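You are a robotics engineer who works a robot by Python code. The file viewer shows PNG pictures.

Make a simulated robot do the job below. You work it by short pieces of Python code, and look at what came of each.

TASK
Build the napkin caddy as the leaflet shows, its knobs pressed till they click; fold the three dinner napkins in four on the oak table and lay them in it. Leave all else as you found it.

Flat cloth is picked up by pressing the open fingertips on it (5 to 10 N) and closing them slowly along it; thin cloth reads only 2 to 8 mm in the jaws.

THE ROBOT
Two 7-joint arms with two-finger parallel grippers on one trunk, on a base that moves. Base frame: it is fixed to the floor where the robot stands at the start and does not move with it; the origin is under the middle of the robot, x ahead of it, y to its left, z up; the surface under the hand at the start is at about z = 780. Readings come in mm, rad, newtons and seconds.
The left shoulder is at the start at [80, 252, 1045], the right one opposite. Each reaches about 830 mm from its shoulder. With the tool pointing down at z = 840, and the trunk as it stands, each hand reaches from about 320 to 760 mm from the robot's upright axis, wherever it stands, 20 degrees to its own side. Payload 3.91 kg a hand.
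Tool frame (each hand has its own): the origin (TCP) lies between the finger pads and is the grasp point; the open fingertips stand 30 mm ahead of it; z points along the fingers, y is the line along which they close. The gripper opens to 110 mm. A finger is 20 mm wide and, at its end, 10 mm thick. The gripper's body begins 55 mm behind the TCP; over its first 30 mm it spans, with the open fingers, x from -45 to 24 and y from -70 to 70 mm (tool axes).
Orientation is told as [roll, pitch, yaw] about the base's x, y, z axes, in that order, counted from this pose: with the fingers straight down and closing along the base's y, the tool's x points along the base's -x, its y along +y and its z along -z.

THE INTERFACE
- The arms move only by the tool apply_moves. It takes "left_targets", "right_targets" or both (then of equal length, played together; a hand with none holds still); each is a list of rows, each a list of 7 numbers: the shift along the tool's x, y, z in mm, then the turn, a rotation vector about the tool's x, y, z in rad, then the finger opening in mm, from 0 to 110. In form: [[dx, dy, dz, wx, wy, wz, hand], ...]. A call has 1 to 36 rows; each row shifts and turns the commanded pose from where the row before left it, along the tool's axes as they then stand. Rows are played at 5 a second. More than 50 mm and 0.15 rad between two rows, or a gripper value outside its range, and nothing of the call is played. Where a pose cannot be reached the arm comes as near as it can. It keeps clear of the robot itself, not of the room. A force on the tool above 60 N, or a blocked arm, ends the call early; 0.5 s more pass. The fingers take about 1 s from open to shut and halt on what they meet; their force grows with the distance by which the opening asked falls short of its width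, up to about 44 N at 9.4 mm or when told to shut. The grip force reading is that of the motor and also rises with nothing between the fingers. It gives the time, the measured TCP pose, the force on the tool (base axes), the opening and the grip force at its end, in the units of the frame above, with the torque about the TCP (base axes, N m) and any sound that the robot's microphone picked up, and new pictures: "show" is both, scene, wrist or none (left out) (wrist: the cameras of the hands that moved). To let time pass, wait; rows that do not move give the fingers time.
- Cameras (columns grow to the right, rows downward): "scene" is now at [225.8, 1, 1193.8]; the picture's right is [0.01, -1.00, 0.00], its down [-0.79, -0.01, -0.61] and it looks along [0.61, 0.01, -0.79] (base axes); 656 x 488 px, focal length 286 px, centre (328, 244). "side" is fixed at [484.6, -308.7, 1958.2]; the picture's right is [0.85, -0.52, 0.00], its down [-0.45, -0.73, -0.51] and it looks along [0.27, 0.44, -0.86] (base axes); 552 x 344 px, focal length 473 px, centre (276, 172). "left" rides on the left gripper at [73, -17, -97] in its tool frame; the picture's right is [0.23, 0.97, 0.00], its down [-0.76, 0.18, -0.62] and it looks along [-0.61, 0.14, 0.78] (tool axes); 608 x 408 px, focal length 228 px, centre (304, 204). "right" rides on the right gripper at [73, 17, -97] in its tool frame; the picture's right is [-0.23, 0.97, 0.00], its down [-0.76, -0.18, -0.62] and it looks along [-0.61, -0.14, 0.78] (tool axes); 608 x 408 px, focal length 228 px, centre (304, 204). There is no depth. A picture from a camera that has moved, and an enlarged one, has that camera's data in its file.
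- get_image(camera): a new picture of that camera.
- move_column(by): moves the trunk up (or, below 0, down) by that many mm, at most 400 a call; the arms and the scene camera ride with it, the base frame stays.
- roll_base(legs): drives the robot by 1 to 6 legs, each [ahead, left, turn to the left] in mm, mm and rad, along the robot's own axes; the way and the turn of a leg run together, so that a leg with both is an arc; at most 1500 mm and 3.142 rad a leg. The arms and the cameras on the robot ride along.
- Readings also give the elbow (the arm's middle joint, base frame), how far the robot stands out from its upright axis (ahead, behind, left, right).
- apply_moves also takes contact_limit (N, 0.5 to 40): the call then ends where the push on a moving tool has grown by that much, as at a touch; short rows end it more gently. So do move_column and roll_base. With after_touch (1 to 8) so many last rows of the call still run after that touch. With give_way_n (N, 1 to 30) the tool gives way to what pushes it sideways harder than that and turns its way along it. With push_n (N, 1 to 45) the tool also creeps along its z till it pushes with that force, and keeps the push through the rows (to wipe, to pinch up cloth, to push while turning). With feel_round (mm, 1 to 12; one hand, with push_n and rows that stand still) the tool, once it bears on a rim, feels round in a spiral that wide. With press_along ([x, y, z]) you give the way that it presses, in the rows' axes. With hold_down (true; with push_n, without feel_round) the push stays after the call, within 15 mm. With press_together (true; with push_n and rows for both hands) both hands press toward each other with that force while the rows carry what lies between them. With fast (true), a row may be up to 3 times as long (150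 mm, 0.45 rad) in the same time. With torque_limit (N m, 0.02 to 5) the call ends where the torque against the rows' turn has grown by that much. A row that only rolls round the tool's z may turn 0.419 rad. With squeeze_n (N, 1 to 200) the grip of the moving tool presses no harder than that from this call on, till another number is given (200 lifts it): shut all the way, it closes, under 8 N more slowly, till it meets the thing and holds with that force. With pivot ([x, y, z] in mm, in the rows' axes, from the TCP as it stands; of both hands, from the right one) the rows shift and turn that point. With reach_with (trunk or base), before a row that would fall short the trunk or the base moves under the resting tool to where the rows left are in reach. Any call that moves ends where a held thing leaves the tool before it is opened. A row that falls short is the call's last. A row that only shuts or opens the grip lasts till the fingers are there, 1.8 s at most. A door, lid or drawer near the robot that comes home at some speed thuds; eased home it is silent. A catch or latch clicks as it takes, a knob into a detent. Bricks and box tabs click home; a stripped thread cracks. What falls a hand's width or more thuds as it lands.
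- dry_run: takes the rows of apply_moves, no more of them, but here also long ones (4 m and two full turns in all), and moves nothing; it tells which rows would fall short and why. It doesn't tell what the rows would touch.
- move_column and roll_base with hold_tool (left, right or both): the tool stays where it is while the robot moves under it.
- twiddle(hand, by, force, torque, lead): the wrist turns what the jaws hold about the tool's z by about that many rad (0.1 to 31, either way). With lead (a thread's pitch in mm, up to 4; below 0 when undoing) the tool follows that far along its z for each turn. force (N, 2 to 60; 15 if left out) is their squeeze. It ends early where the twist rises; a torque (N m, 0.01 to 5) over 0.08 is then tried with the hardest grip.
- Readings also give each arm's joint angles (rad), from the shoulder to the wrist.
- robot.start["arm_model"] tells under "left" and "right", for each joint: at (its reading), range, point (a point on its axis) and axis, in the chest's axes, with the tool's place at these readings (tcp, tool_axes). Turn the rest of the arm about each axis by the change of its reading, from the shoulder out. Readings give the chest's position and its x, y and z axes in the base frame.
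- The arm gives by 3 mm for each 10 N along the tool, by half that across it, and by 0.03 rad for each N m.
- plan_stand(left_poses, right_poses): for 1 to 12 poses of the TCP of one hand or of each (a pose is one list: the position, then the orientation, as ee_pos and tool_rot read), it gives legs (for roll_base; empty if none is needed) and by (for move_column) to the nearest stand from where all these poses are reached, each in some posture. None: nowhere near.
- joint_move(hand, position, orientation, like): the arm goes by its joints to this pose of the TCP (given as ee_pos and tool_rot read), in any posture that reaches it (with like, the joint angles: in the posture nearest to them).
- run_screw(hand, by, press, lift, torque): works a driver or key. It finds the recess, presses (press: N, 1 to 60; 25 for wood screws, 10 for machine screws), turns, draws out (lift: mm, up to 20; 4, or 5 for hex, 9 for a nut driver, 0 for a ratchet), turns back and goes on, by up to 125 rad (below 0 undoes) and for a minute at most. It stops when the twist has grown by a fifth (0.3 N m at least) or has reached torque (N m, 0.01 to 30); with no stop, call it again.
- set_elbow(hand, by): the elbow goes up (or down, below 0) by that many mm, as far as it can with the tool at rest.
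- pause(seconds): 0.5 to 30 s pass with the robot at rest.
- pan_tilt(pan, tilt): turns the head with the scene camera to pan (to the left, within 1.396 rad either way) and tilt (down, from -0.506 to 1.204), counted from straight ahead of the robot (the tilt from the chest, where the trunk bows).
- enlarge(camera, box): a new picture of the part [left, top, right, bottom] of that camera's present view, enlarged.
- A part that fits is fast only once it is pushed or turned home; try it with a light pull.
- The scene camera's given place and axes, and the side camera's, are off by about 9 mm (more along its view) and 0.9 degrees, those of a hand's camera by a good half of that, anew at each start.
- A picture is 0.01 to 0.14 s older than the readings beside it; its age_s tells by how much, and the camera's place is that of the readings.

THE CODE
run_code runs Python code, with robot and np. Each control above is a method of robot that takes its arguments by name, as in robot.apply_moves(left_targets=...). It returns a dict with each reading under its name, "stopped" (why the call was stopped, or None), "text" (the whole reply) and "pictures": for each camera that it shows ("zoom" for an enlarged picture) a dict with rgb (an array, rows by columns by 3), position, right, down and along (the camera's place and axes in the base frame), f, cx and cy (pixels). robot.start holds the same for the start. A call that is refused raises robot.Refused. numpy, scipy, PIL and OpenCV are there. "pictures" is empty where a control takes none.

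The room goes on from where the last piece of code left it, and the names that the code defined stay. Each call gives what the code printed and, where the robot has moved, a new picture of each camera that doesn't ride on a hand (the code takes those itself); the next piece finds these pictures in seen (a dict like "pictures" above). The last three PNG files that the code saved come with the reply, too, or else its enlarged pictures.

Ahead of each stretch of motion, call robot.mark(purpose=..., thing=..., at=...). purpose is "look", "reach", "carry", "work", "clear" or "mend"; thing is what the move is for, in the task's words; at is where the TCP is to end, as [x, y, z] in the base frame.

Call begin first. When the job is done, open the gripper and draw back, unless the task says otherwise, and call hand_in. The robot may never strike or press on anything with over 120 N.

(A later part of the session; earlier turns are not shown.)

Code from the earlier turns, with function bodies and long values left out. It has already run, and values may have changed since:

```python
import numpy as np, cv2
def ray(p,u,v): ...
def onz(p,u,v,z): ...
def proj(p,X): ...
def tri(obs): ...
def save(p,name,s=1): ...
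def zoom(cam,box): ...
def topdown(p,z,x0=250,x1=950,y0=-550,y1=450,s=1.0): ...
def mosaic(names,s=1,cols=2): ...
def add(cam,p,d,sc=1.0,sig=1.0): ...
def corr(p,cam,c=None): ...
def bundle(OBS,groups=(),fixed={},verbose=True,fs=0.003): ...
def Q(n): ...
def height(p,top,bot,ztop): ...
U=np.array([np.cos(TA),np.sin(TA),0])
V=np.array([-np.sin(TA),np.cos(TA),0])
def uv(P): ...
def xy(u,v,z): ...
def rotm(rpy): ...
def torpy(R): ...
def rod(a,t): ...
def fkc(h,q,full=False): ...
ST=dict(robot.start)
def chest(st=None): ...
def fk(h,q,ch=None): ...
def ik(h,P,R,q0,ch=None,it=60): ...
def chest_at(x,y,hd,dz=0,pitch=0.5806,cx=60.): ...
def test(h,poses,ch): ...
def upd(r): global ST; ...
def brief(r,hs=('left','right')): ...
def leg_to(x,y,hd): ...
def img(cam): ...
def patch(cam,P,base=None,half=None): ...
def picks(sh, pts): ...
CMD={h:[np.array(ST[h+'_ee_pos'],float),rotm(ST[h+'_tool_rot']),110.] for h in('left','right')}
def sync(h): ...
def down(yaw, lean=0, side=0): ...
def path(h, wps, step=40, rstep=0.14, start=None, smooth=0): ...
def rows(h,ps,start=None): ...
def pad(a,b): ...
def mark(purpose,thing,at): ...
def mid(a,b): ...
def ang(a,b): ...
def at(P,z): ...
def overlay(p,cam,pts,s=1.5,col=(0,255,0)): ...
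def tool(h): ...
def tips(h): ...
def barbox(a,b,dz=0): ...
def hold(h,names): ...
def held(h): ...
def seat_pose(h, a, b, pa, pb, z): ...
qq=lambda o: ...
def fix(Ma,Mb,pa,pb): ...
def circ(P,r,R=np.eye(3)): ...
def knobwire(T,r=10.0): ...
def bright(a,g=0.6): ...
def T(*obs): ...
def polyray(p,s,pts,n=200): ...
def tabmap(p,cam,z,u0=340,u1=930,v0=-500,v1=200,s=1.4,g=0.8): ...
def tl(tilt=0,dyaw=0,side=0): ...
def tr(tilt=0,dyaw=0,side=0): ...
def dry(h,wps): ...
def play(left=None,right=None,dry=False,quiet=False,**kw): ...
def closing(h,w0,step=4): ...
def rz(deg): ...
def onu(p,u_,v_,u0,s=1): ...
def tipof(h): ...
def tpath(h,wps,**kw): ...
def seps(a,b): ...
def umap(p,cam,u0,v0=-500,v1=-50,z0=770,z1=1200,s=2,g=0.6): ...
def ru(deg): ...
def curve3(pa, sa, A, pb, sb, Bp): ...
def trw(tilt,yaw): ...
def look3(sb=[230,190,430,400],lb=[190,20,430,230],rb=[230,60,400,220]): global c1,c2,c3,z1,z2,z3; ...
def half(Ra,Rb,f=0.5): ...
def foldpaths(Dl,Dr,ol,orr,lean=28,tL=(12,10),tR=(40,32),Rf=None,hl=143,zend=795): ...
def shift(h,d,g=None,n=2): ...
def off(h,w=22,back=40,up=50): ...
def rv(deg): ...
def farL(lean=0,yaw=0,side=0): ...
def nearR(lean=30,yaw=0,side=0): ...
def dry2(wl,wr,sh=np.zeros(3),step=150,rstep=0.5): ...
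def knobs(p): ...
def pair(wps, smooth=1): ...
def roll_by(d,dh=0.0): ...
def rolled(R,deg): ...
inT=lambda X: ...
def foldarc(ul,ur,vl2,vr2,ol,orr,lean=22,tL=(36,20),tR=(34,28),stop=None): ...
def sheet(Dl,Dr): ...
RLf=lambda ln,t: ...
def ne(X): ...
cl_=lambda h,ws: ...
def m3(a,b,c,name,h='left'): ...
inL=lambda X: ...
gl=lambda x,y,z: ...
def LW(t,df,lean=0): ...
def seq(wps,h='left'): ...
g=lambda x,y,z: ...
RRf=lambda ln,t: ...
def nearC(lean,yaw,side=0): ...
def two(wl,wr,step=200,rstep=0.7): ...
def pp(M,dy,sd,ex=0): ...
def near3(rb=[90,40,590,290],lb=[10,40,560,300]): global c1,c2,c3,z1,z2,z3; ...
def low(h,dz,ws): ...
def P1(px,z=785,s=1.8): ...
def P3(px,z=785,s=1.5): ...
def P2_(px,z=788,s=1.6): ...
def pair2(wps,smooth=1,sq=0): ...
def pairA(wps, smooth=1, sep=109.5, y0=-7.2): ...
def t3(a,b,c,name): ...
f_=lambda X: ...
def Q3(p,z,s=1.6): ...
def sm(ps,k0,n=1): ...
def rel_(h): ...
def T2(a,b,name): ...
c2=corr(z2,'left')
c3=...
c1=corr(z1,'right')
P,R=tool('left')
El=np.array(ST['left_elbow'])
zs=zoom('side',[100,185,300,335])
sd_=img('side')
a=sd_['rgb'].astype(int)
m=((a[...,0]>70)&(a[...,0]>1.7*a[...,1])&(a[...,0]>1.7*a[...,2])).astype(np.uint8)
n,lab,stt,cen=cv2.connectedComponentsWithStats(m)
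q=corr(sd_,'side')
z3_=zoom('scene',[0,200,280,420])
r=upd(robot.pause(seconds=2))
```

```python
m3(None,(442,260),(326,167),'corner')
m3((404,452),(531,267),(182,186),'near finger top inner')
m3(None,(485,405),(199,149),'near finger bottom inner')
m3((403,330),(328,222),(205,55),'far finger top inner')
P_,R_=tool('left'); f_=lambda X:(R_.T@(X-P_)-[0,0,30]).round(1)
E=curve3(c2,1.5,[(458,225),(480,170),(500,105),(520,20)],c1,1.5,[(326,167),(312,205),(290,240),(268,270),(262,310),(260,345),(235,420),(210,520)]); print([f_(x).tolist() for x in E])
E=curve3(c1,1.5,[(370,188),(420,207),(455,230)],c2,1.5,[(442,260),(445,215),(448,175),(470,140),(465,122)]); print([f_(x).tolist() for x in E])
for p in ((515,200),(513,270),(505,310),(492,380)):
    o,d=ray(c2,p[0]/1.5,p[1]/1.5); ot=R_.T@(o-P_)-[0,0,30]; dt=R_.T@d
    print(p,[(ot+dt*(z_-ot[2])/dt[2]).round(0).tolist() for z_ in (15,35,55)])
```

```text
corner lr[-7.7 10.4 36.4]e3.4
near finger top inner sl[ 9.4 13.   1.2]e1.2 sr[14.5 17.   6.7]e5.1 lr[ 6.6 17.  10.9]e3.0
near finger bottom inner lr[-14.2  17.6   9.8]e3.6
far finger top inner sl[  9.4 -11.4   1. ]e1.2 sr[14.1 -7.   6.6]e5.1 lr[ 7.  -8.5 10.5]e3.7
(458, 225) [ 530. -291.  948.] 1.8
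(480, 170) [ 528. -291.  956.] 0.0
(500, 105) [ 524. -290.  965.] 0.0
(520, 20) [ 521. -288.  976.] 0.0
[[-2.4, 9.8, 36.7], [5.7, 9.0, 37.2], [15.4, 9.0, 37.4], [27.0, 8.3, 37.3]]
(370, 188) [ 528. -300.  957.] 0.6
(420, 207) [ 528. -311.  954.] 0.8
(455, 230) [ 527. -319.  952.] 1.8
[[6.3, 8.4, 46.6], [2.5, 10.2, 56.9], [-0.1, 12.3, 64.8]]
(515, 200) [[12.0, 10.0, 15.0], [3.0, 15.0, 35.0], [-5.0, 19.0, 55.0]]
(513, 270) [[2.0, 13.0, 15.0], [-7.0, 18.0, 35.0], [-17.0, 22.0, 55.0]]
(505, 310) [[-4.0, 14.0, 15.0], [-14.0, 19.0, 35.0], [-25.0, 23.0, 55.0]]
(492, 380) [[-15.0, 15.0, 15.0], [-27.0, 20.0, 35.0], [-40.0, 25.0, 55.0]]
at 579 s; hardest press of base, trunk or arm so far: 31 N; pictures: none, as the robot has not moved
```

```python
sync('left'); Rg=CMD['left'][1]; T0=tipof('left'); Gt=T0+42*Rg[:,2]-5*Rg[:,0]-2.5*Rg[:,1]
pl=tpath('left',[(Gt-24*Rg[:,2],Rg,22,-2),(Gt,Rg,22,-3)])
mark('reach','teal napkin',pl[-1][0]); r=play(pl); print(uv(np.array(ST['left_elbow'])).round(0))
look3([270,200,380,300],[255,130,375,240],[275,55,375,140])
```

```text
t 580.0 stopped: None
left [586.5, -145.8, 947.2] [-1.88, 1.203, -0.079] F [0.1, -0.3, -0.2] T [-0.03, 0.01, 0.04] w 22.4 gf 0.0 q [ 1.85  0.69 -1.5   1.71  0.09  0.59 -2.26]
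{"left joints allow a turn about the tool's z of": [1.571, -5.934], 'hardest press of base, trunk or arm so far': '31 N'}
[358. 167. 962.]
at 581 s; hardest press of base, trunk or arm so far: 31 N; pictures: scene, side, a.png, b.png, c.png
```

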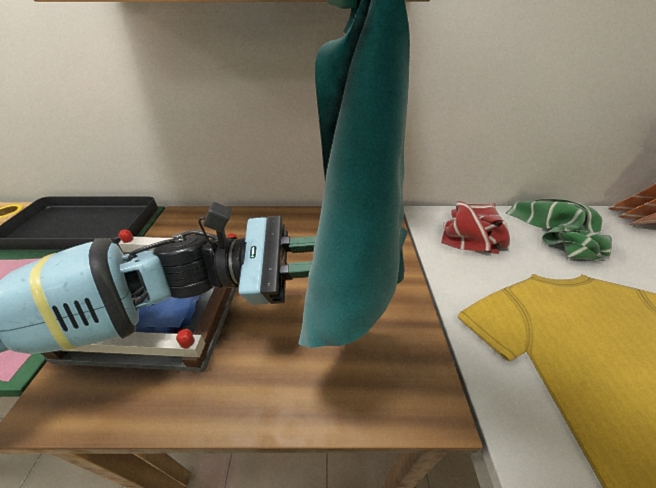

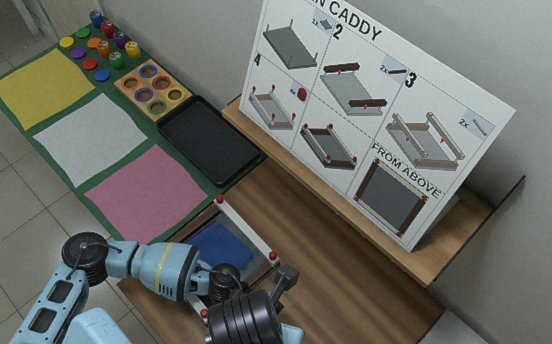

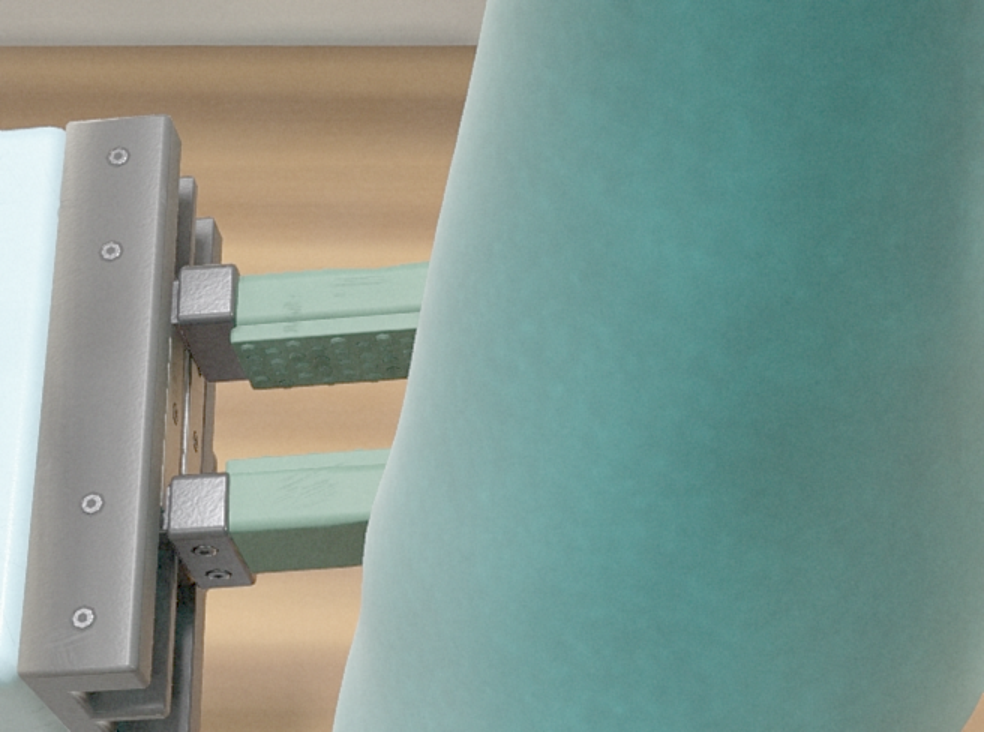

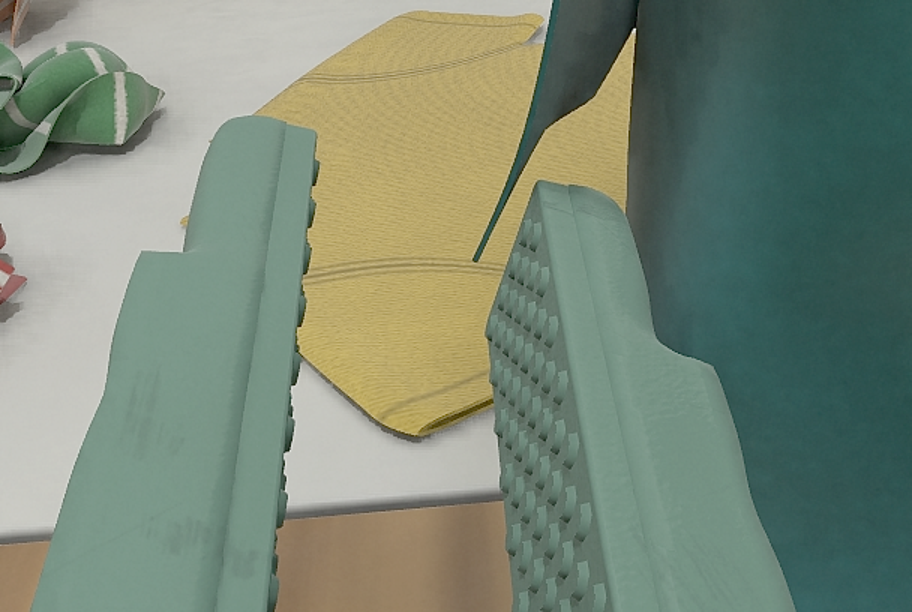

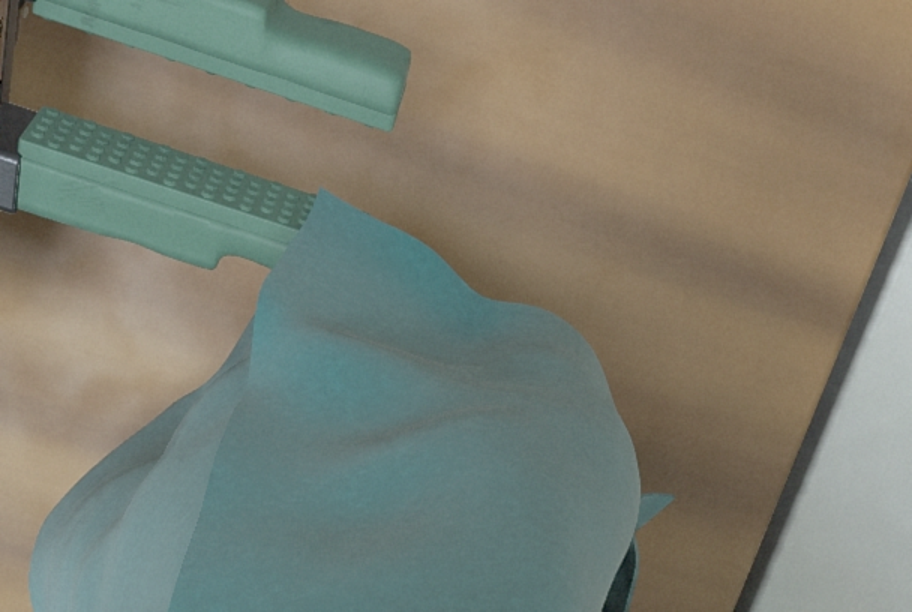

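```python
m3(None,(475,262),(322,189),'corner')
m3(None,(317,131),(390,130),'far finger top inner')
print(inL(tool('left')[0]))
o,d=ray(c2,475/1.5,262/1.5); P_,R_=tool('left'); ot=R_.T@(o-P_)-[0,0,30]; dt=R_.T@d
print([(ot+dt*(z_-ot[2])/dt[2]).round(1).tolist() for z_ in (-20,-15,-10,-5)])
```

```text
corner lr[ 0.3 10.3 -0.6]e2.9
far finger top inner lr[ 7.  -8.5  9.8]e3.8
[  0.   0. -30.]
[[10.5, 3.2, -20.0], [7.6, 4.3, -15.0], [4.7, 5.4, -10.0], [1.8, 6.5, -5.0]]
at 581 s; hardest press of base, trunk or arm so far: 31 N; pictures: none, as the robot has not moved
```

```python
Rg=CMD['left'][1]; Gt=tipof('left')+7*Rg[:,2]+7*Rg[:,0]+1*Rg[:,1]
pl=tpath('left',[(Gt,Rg,22,-2),(Gt+3*Rg[:,1],Rg,12,-1),(Gt+5*Rg[:,1],Rg,0,-2)])
mark('reach','teal napkin',pl[-1][0]); r=play(pl)
look3([270,200,380,300],[255,130,375,240],[275,55,375,140])
```

```text
t 583.4 stopped: None
left [579.6, -154.0, 951.8] [-1.88, 1.203, -0.079] F [0.3, -0.1, -0.2] T [-0.04, 0.0, 0.0] w 1.7 gf 43.5 q [ 1.87  0.69 -1.53  1.75  0.13  0.55 -2.29]
{"left joints allow a turn about the tool's z of": [1.571, -5.934], 'hardest press of base, trunk or arm so far': '31 N'}
at 584 s; hardest press of base, trunk or arm so far: 31 N; pictures: scene, side, a.png, b.png, c.png
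```

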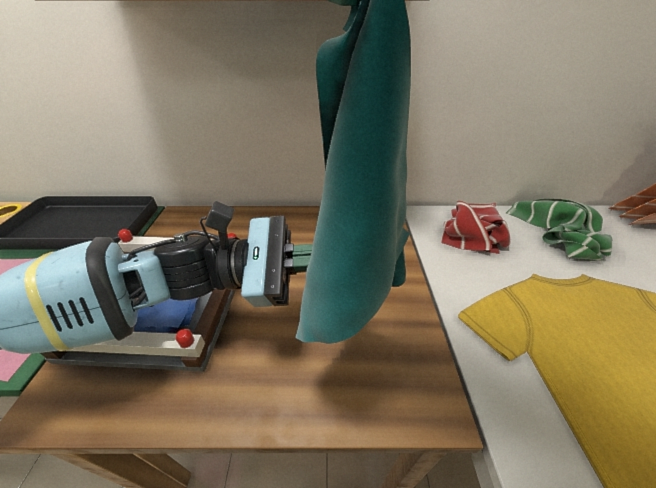

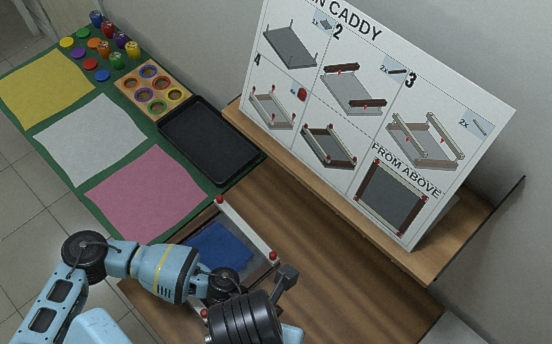

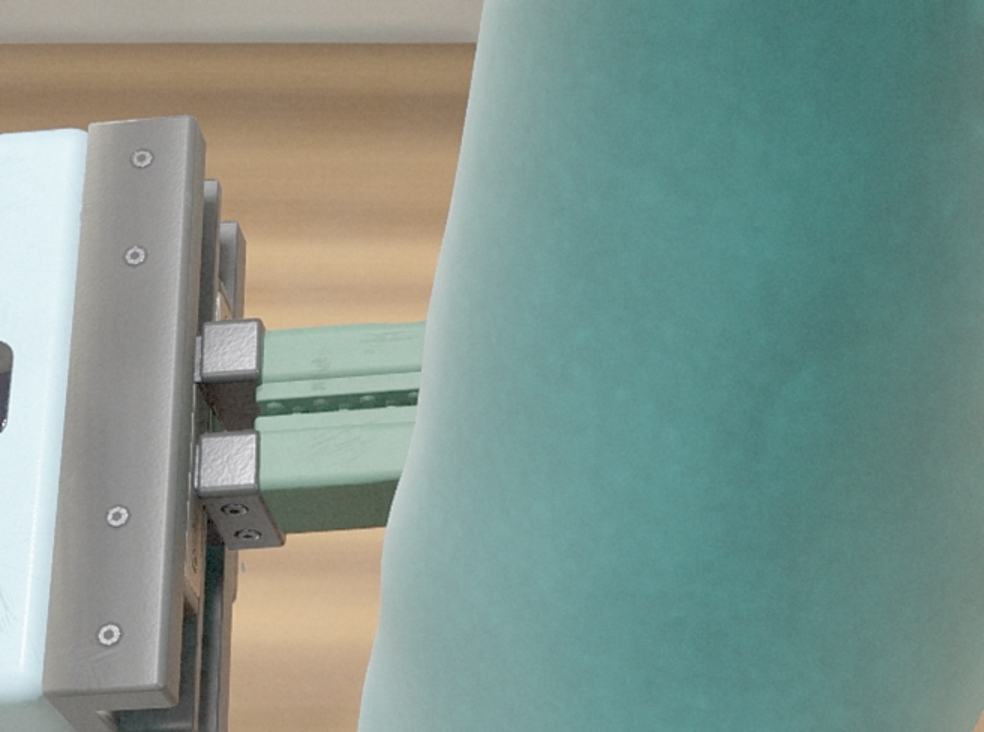

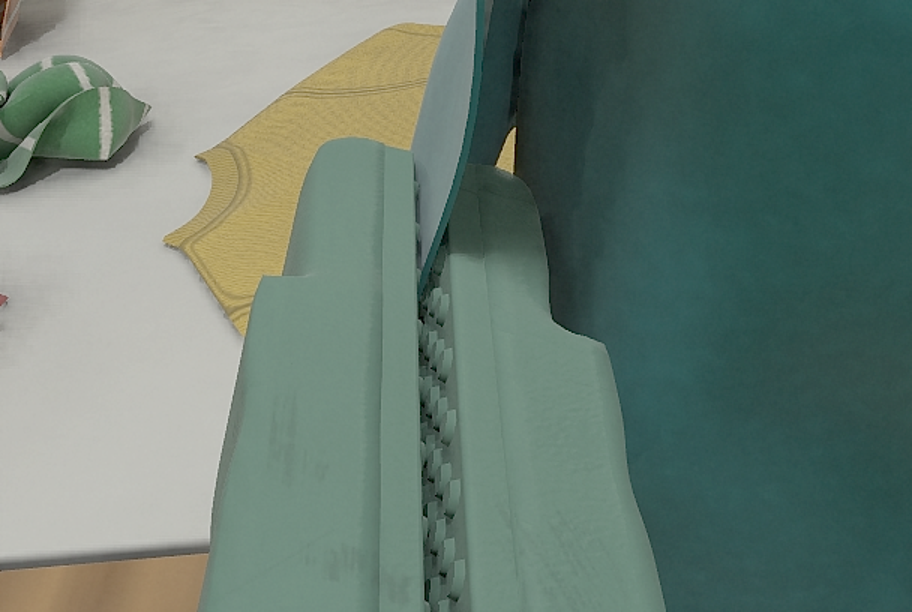

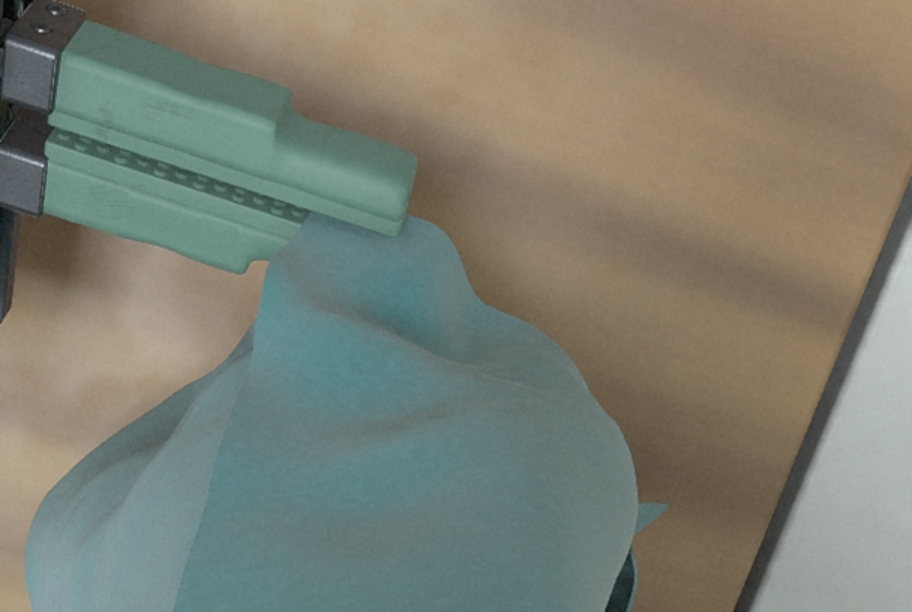

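```python
RL_,RQ=CMD['left'][1],CMD['right'][1]; RLh=tl(5); RQw=tr(84)
wl=[(xy(518,-245,1020),half(RL_,RLh,0.25),0,-5),(xy(498,-195,1115),half(RL_,RLh,0.65),0,-8),(xy(490,-235,1205),RLh,0,-7)]
wr=[(xy(490,-335,1185),half(RQ,RQw,0.2),0,-5),(xy(490,-400,1095),half(RQ,RQw,0.62),0,-8),(xy(490,-335,990),RQw,0,-7)]
pl=tpath('left',wl,smooth=2,rstep=0.147); pr=tpath('right',wr,smooth=2,rstep=0.147); print(len(pl),len(pr),seps(pl,pr))
r=play(pl,pr,dry=True)
if 'every row' in r['text'] and len(pl)==len(pr):
    mark('carry','teal napkin',pl[-1][0]); r=play(pl,pr); print(uv(np.array(ST['right_elbow'])).round(0))
    look3([220,40,460,400],[150,20,470,260],[120,0,500,300])
```

```text
20 20 [236. 221. 208. 197. 187. 177. 170. 165. 165. 170. 179. 189. 195. 194. 191. 191. 196. 206. 220. 237.]
20 rows every row is in reach
t 588.9 stopped: None
left [529.0, -124.5, 1234.2] [0.0, 0.082, 1.789] F [0.2, -0.9, -2.9] T [0.07, -0.04, 0.01] w 1.7 gf 44.2 q [ 2.96  0.17 -1.64  1.07 -0.83  1.92 -0.53]
right [557.3, -254.2, 991.2] [-0.054, 1.48, -1.41] F [-0.2, 0.5, 2.3] T [0.15, 0.04, -0.03] w 1.7 gf 34.9 q [ 1.52  0.92 -0.89  2.02 -0.76  0.73 -1.01]
{"left joints allow a turn about the tool's z of": [2.443, -3.491], "right joints allow a turn about the tool's z of": [5.236, -2.269], 'hardest press of base, trunk or arm so far': '31 N'}
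[ 293. -777.  929.]
at 590 s; hardest press of base, trunk or arm so far: 31 N; pictures: scene, side, a.png, b.png, c.png
```

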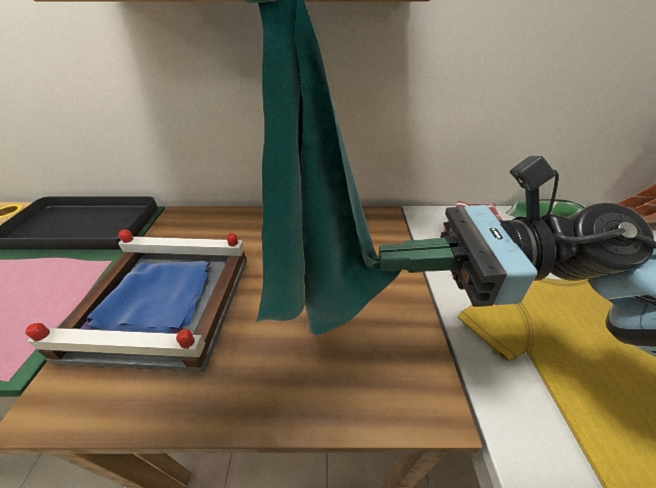

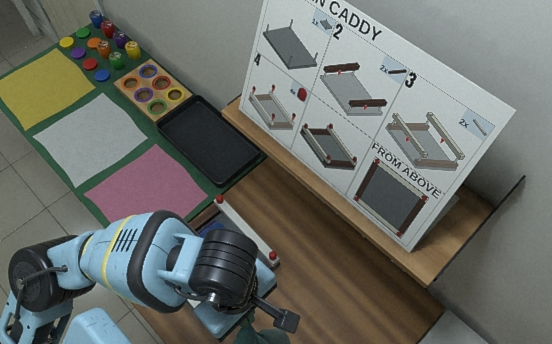

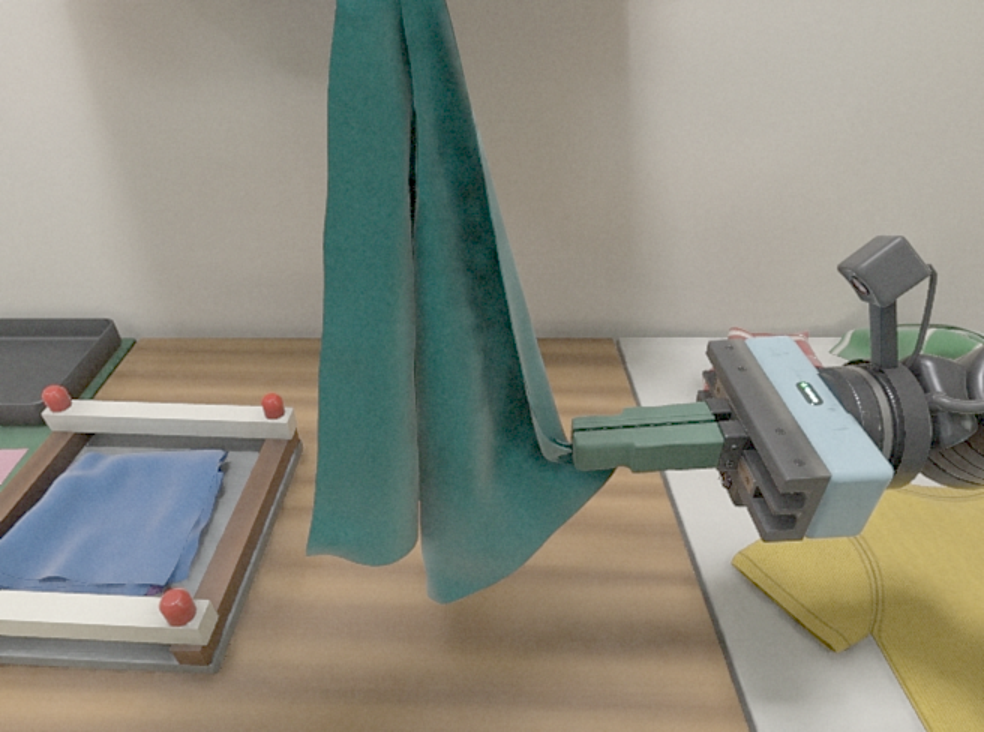

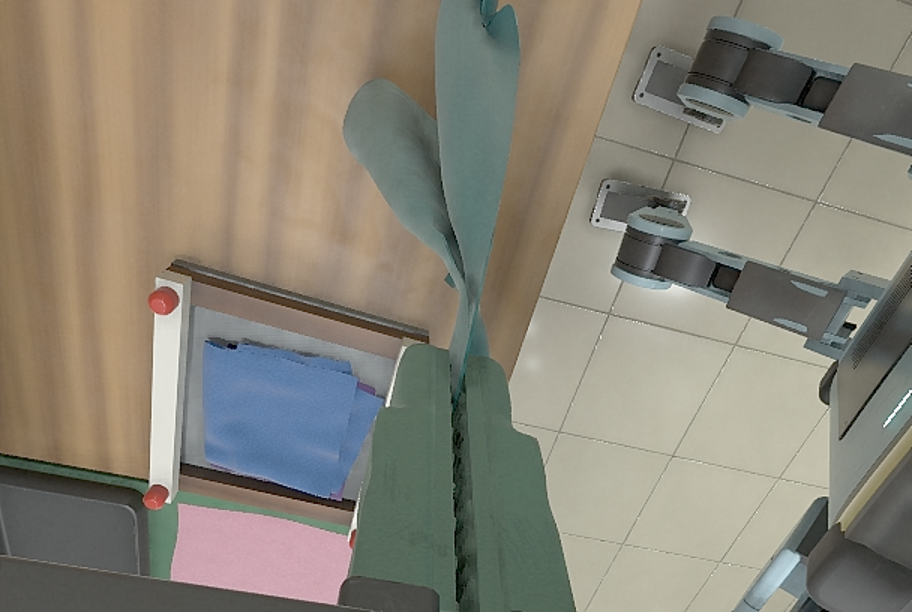

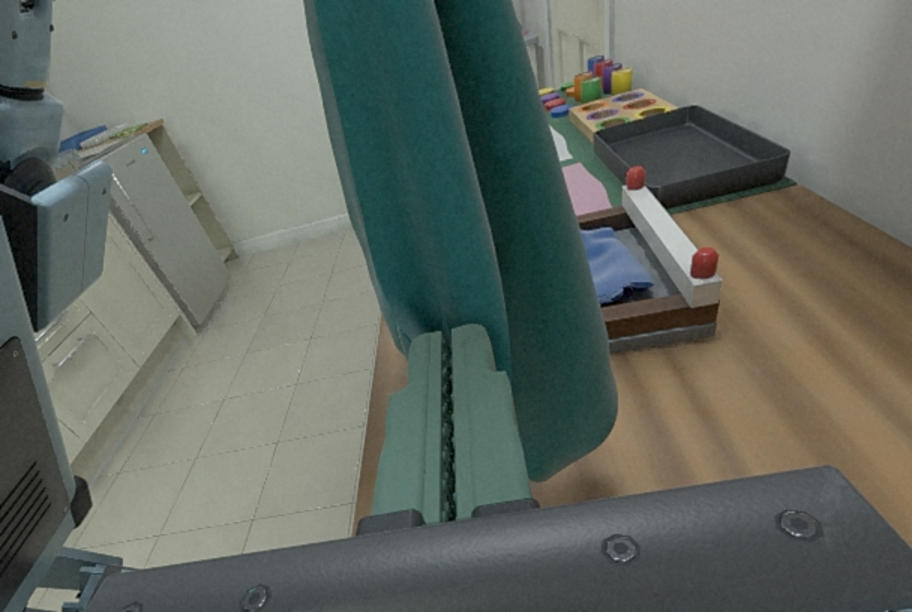

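```python
RQ=CMD['right'][1]; tq=tipof('right')
pr=tpath('right',[(tq+18*V+[0,0,2],None,0,-1),(tq+22*V,None,30,-2),(xy(490,-395,960),tr(92),30,-4)])
mark('clear','teal napkin',pr[-1][0]); r=play(None,pr); print(uv(np.array(ST['right_elbow'])).round(0))
r=upd(robot.pause(seconds=3))
look3([220,100,420,400],[180,20,440,240],[160,20,440,260])
```

```text
t 592.1 stopped: None
right [568.9, -313.1, 956.6] [3.046, 1.54, 1.688] F [-0.4, -0.2, -0.1] T [0.0, 0.01, -0.05] w 29.6 gf 0.0 q [ 1.24  1.   -0.7   1.95 -0.54  0.86 -1.34]
{"right joints allow a turn about the tool's z of": [5.411, -2.094], 'hardest press of base, trunk or arm so far': '31 N'}
[ 244. -795.  901.]
at 595 s; hardest press of base, trunk or arm so far: 31 N; pictures: scene, side, a.png, b.png, c.png
```

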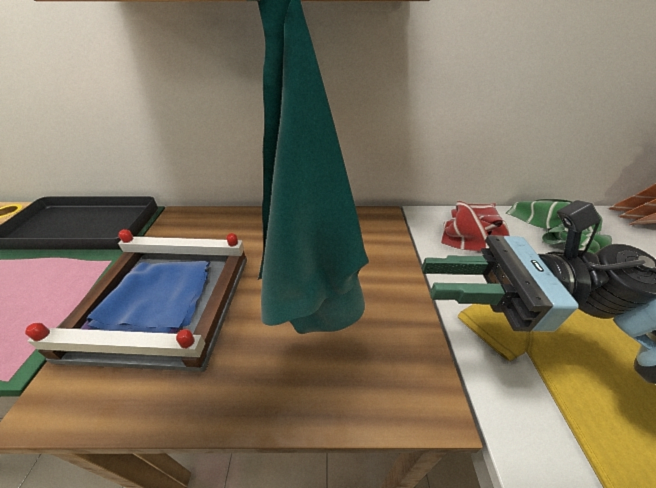

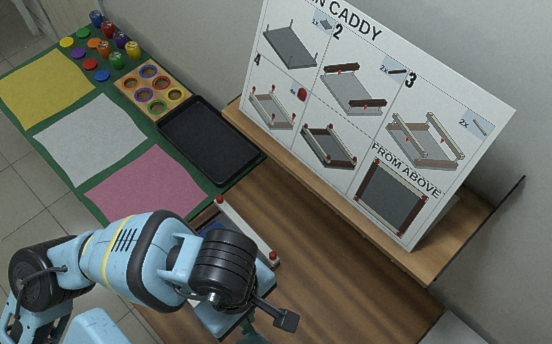

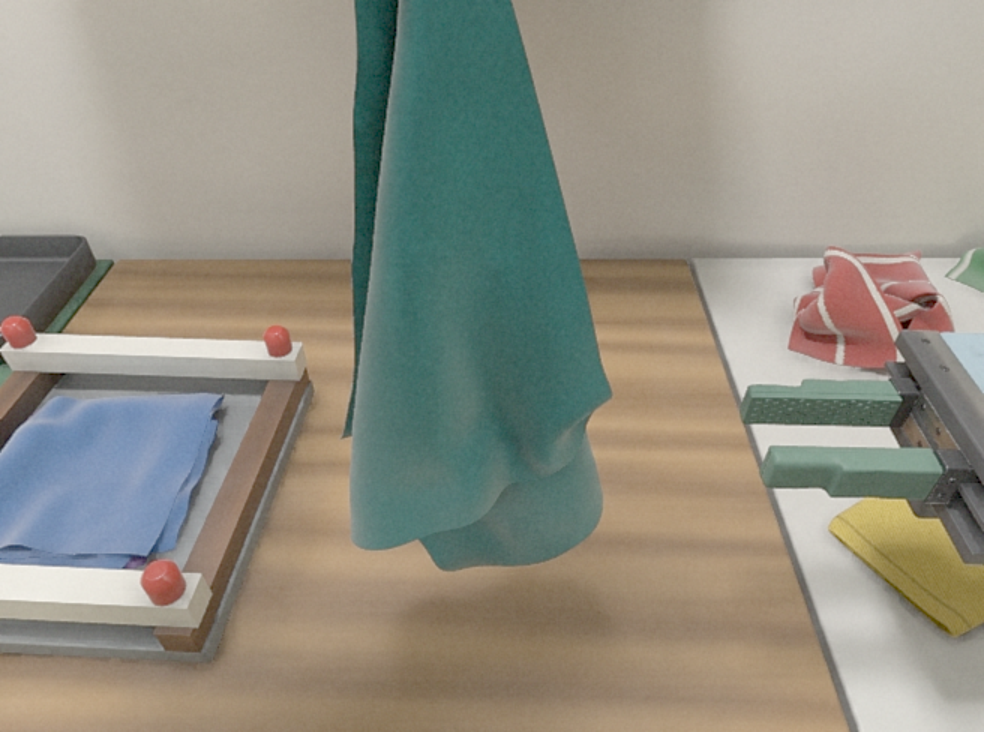

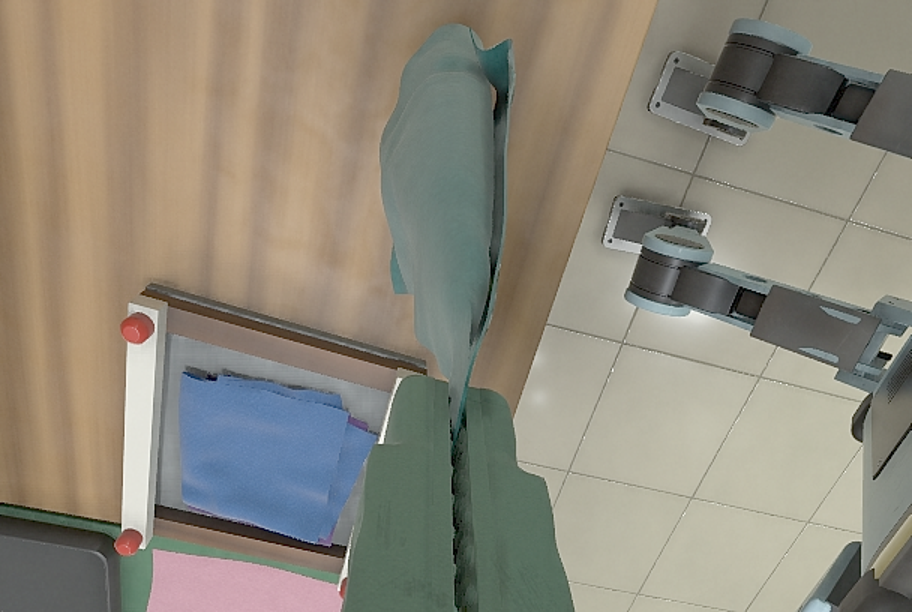

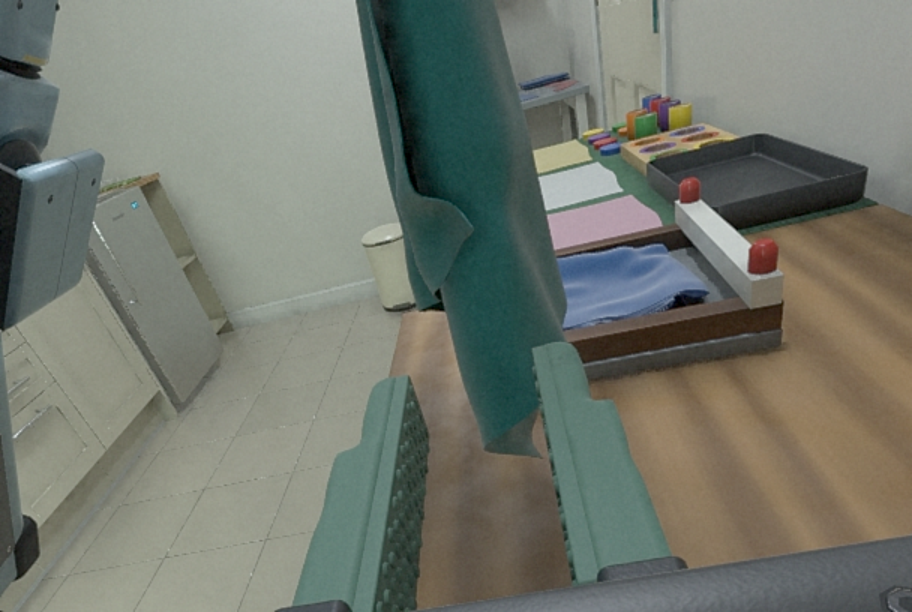

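```python
import inspect
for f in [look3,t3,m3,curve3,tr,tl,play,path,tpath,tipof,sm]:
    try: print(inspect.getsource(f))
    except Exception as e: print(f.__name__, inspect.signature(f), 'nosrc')
look3([220,100,420,400],[180,20,440,240],[160,20,440,260])
brief()
```

```text
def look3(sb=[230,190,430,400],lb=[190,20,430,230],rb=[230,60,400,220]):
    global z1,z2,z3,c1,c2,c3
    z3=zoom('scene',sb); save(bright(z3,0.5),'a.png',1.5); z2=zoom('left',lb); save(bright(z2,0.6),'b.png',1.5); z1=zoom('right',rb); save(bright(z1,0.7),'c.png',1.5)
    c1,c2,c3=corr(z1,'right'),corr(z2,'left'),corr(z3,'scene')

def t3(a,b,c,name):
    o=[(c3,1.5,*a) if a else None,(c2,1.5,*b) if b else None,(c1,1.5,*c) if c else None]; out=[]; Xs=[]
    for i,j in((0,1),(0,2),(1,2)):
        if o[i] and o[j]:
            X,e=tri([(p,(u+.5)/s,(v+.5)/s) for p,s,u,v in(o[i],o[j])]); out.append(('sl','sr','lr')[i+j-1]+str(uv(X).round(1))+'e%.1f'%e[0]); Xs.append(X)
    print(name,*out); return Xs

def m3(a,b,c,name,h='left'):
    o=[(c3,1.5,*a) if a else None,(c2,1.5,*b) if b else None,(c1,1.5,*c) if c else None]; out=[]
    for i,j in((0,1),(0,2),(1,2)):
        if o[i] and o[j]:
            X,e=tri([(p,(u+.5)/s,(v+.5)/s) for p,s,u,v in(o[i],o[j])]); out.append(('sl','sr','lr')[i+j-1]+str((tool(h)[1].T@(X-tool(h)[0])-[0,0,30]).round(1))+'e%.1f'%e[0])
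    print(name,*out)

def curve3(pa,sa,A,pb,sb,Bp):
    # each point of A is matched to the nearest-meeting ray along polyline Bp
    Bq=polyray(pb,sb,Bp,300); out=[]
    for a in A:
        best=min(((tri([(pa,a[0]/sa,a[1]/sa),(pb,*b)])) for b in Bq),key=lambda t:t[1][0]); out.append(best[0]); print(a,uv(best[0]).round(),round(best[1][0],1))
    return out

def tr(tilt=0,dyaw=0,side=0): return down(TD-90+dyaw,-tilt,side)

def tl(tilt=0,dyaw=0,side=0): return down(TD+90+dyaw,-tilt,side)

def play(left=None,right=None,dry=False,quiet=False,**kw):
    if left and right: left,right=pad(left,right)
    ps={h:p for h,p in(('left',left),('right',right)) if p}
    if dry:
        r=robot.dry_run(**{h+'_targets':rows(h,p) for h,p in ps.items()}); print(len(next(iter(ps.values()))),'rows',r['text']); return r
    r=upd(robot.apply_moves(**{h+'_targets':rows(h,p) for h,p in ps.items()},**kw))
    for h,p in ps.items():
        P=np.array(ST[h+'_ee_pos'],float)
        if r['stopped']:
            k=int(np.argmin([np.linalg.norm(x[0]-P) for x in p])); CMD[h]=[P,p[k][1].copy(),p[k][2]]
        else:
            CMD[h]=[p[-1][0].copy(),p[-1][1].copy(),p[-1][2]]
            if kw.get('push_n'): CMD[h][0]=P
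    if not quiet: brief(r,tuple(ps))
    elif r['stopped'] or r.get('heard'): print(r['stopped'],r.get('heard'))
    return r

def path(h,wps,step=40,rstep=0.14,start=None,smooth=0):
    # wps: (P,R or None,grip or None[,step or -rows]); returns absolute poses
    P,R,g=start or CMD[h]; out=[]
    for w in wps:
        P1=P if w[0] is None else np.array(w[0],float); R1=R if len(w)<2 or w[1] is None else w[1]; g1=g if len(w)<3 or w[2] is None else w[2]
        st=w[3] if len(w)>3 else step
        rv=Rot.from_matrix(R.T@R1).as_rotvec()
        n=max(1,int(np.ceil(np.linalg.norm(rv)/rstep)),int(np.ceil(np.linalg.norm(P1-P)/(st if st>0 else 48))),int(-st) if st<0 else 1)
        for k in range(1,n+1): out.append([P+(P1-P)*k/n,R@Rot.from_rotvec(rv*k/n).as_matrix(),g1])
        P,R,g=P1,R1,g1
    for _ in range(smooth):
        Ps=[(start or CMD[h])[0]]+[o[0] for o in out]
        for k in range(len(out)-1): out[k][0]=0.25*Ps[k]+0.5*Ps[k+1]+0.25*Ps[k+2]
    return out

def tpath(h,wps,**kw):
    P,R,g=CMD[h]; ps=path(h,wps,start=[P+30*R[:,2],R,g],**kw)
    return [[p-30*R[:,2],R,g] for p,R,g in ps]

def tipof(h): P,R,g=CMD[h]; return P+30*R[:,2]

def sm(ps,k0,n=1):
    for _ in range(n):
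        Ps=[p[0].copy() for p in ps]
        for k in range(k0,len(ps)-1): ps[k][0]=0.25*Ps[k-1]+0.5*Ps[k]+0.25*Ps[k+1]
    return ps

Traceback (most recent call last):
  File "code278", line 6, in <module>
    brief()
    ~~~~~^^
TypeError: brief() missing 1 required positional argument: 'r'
at 595 s; hardest press of base, trunk or arm so far: 31 N; pictures: a.png, b.png, c.png
```

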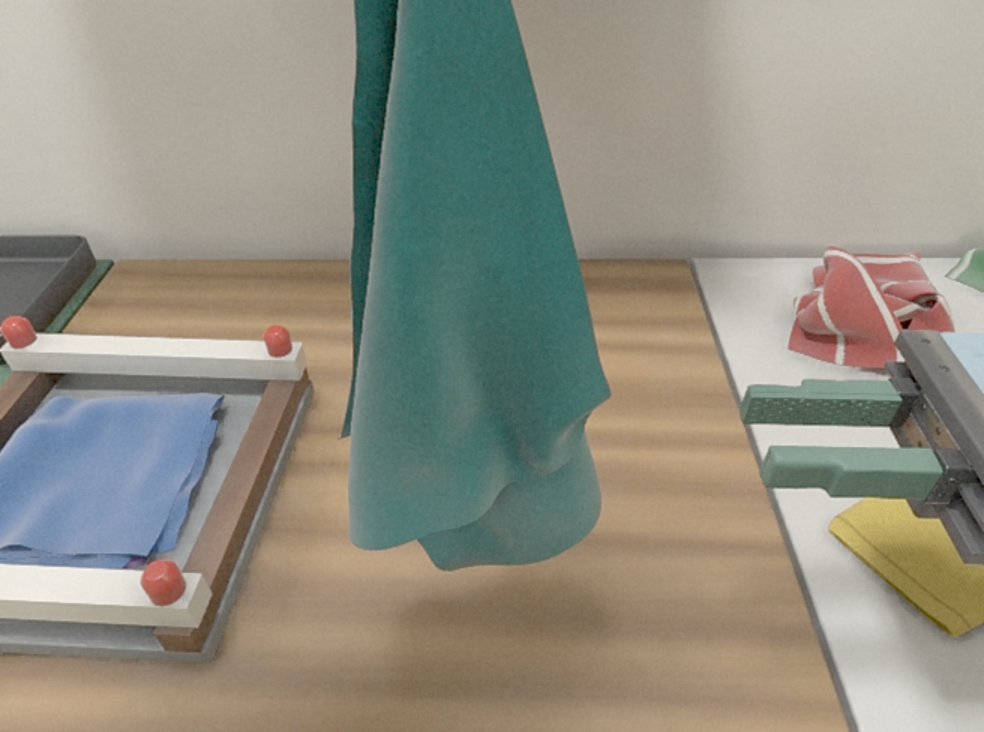

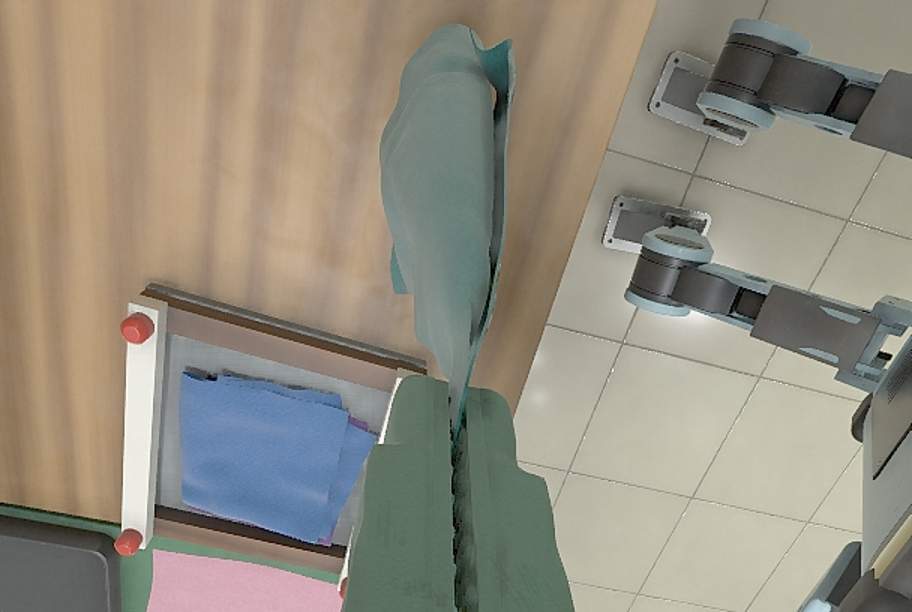

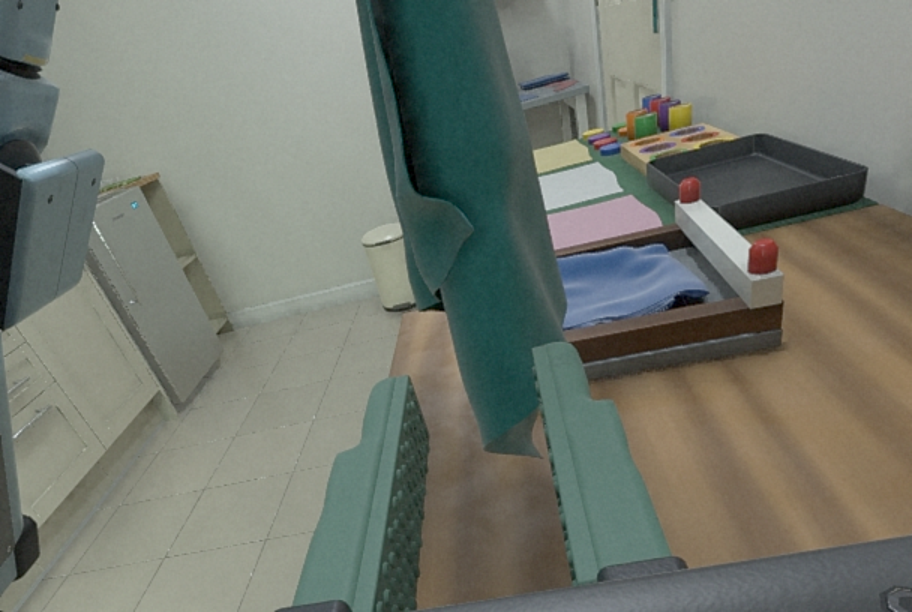

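```python
look3([330,215,410,295],[295,20,355,70],[260,70,350,140])
```

```text
at 595 s; hardest press of base, trunk or arm so far: 31 N; pictures: a.png, b.png, c.png
```

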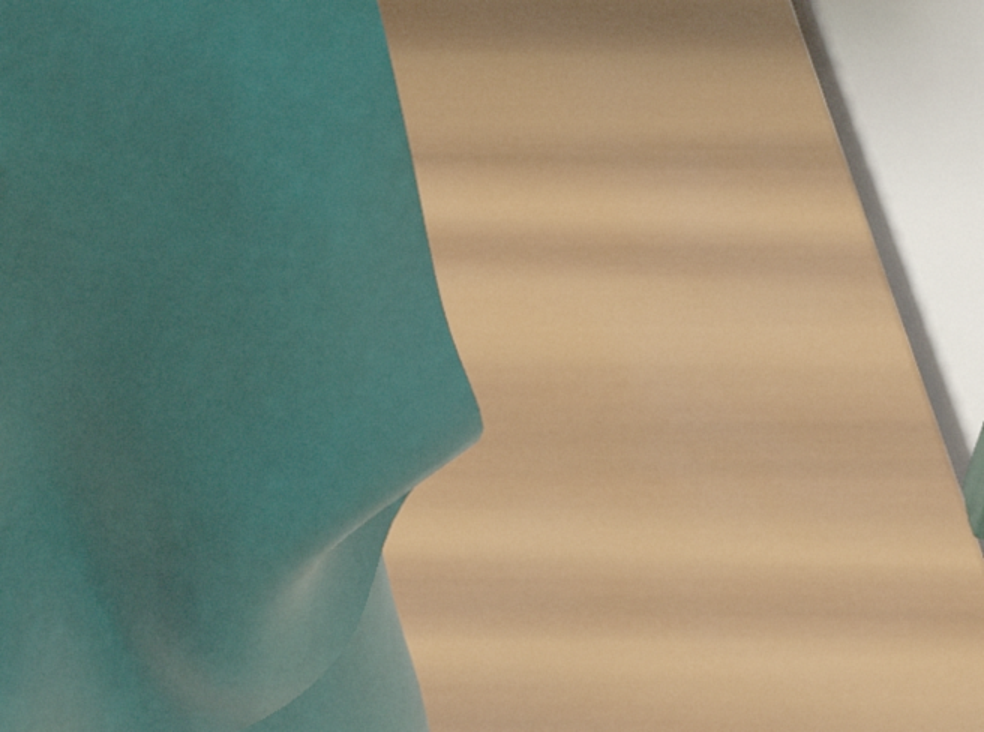

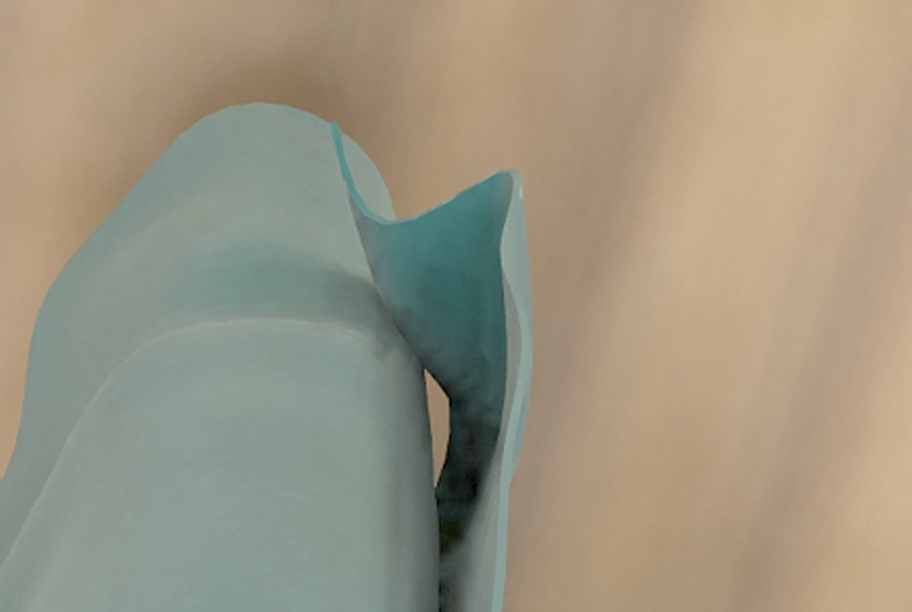

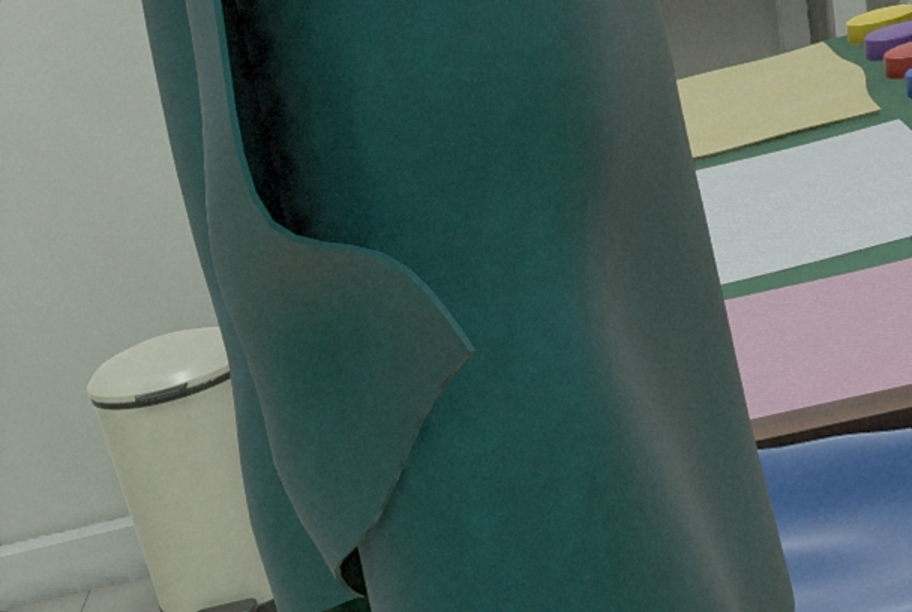

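```python
t3(None,(334,123),(474,350),'tip')
t3(None,(388,220),(388,255),'bend2')
t3((482,428),(512,172),(280,228),'bend1')
print('edge'); curve3(c1,1.5,[(220,0),(226,60),(236,130),(255,195),(280,228),(330,245),(388,255),(430,295),(474,350)],c2,1.5,[(497,610),(505,480),(525,380),(520,300),(517,210),(512,172),(470,187),(430,210),(388,221),(360,205),(345,170),(334,123)])
print('lower'); curve3(c1,1.5,[(474,350),(440,390),(410,450),(380,520),(345,555),(340,580)],c3,1.5,[(410,490),(385,550),(375,580),(360,630),(330,675),(290,700),(245,728)])
print(uv(tipof('left')),uv(tipof('right')))
```

```text
tip lr[ 497.7 -321.1  974.6]e2.6
bend2 lr[ 490.8 -314.1  983.7]e2.8
bend1 sl[ 478.4 -318.3  995.6]e1.8 sr[ 484.5 -317.8  989.3]e0.3 lr[ 481.1 -320.2  989.8]e3.5
edge
(220, 0) [ 484. -316. 1009.] 0.0
(226, 60) [ 483. -317. 1004.] 0.0
(236, 130) [ 483. -317.  998.] 0.0
(255, 195) [ 483. -317.  992.] 0.0
(280, 228) [ 484. -316.  989.] 0.0
(330, 245) [ 488. -314.  986.] 0.0
(388, 255) [ 494. -318.  984.] 0.0
(430, 295) [ 496. -321.  981.] 0.9
(474, 350) [ 498. -321.  975.] 2.6
lower
(474, 350) [ 498. -311.  970.] 2.9
(440, 390) [ 495. -311.  969.] 0.3
(410, 450) [ 491. -309.  963.] 0.0
(380, 520) [ 485. -306.  955.] 0.0
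(345, 555) [ 480. -302.  951.] 0.0
(340, 580) [ 477. -293.  945.] 0.0
[ 490. -235. 1205.] [ 490. -395.  960.]
at 595 s; hardest press of base, trunk or arm so far: 31 N; pictures: none, as the robot has not moved
```

```python
C=xy(501,-318.7,974)
for yaw in (15,22,30):
    R=trw(74,yaw)
    tip0=C-R@np.array([-6,5.3,2.6])+R@np.array([0,0,-6.])
    ps=tpath('right',[(tip0,R,36,-4),(tip0+26*R[:,2],R,36,-2)])
    print(yaw,uv(tip0).round(1),(R[:,1]@U).round(2),R[2,0].round(2)); play(right=ps,dry=True)
print(ST['right_joint angles'],ST['right_elbow'],ST['left_elbow'])
```

```text
15 [ 497.6 -326.5  982.1] 0.97 0.96
6 rows every row is in reach
22 [ 498.6 -326.8  982.1] 0.93 0.96
6 rows every row is in reach
30 [ 499.7 -327.1  982.1] 0.87 0.96
7 rows every row is in reach
[1.244, 0.993, -0.702, 1.951, -0.536, 0.86, -1.333] [406.1, -725.0, 901.1] [319.8, 73.0, 1282.1]
at 595 s; hardest press of base, trunk or arm so far: 31 N; pictures: scene, side
```

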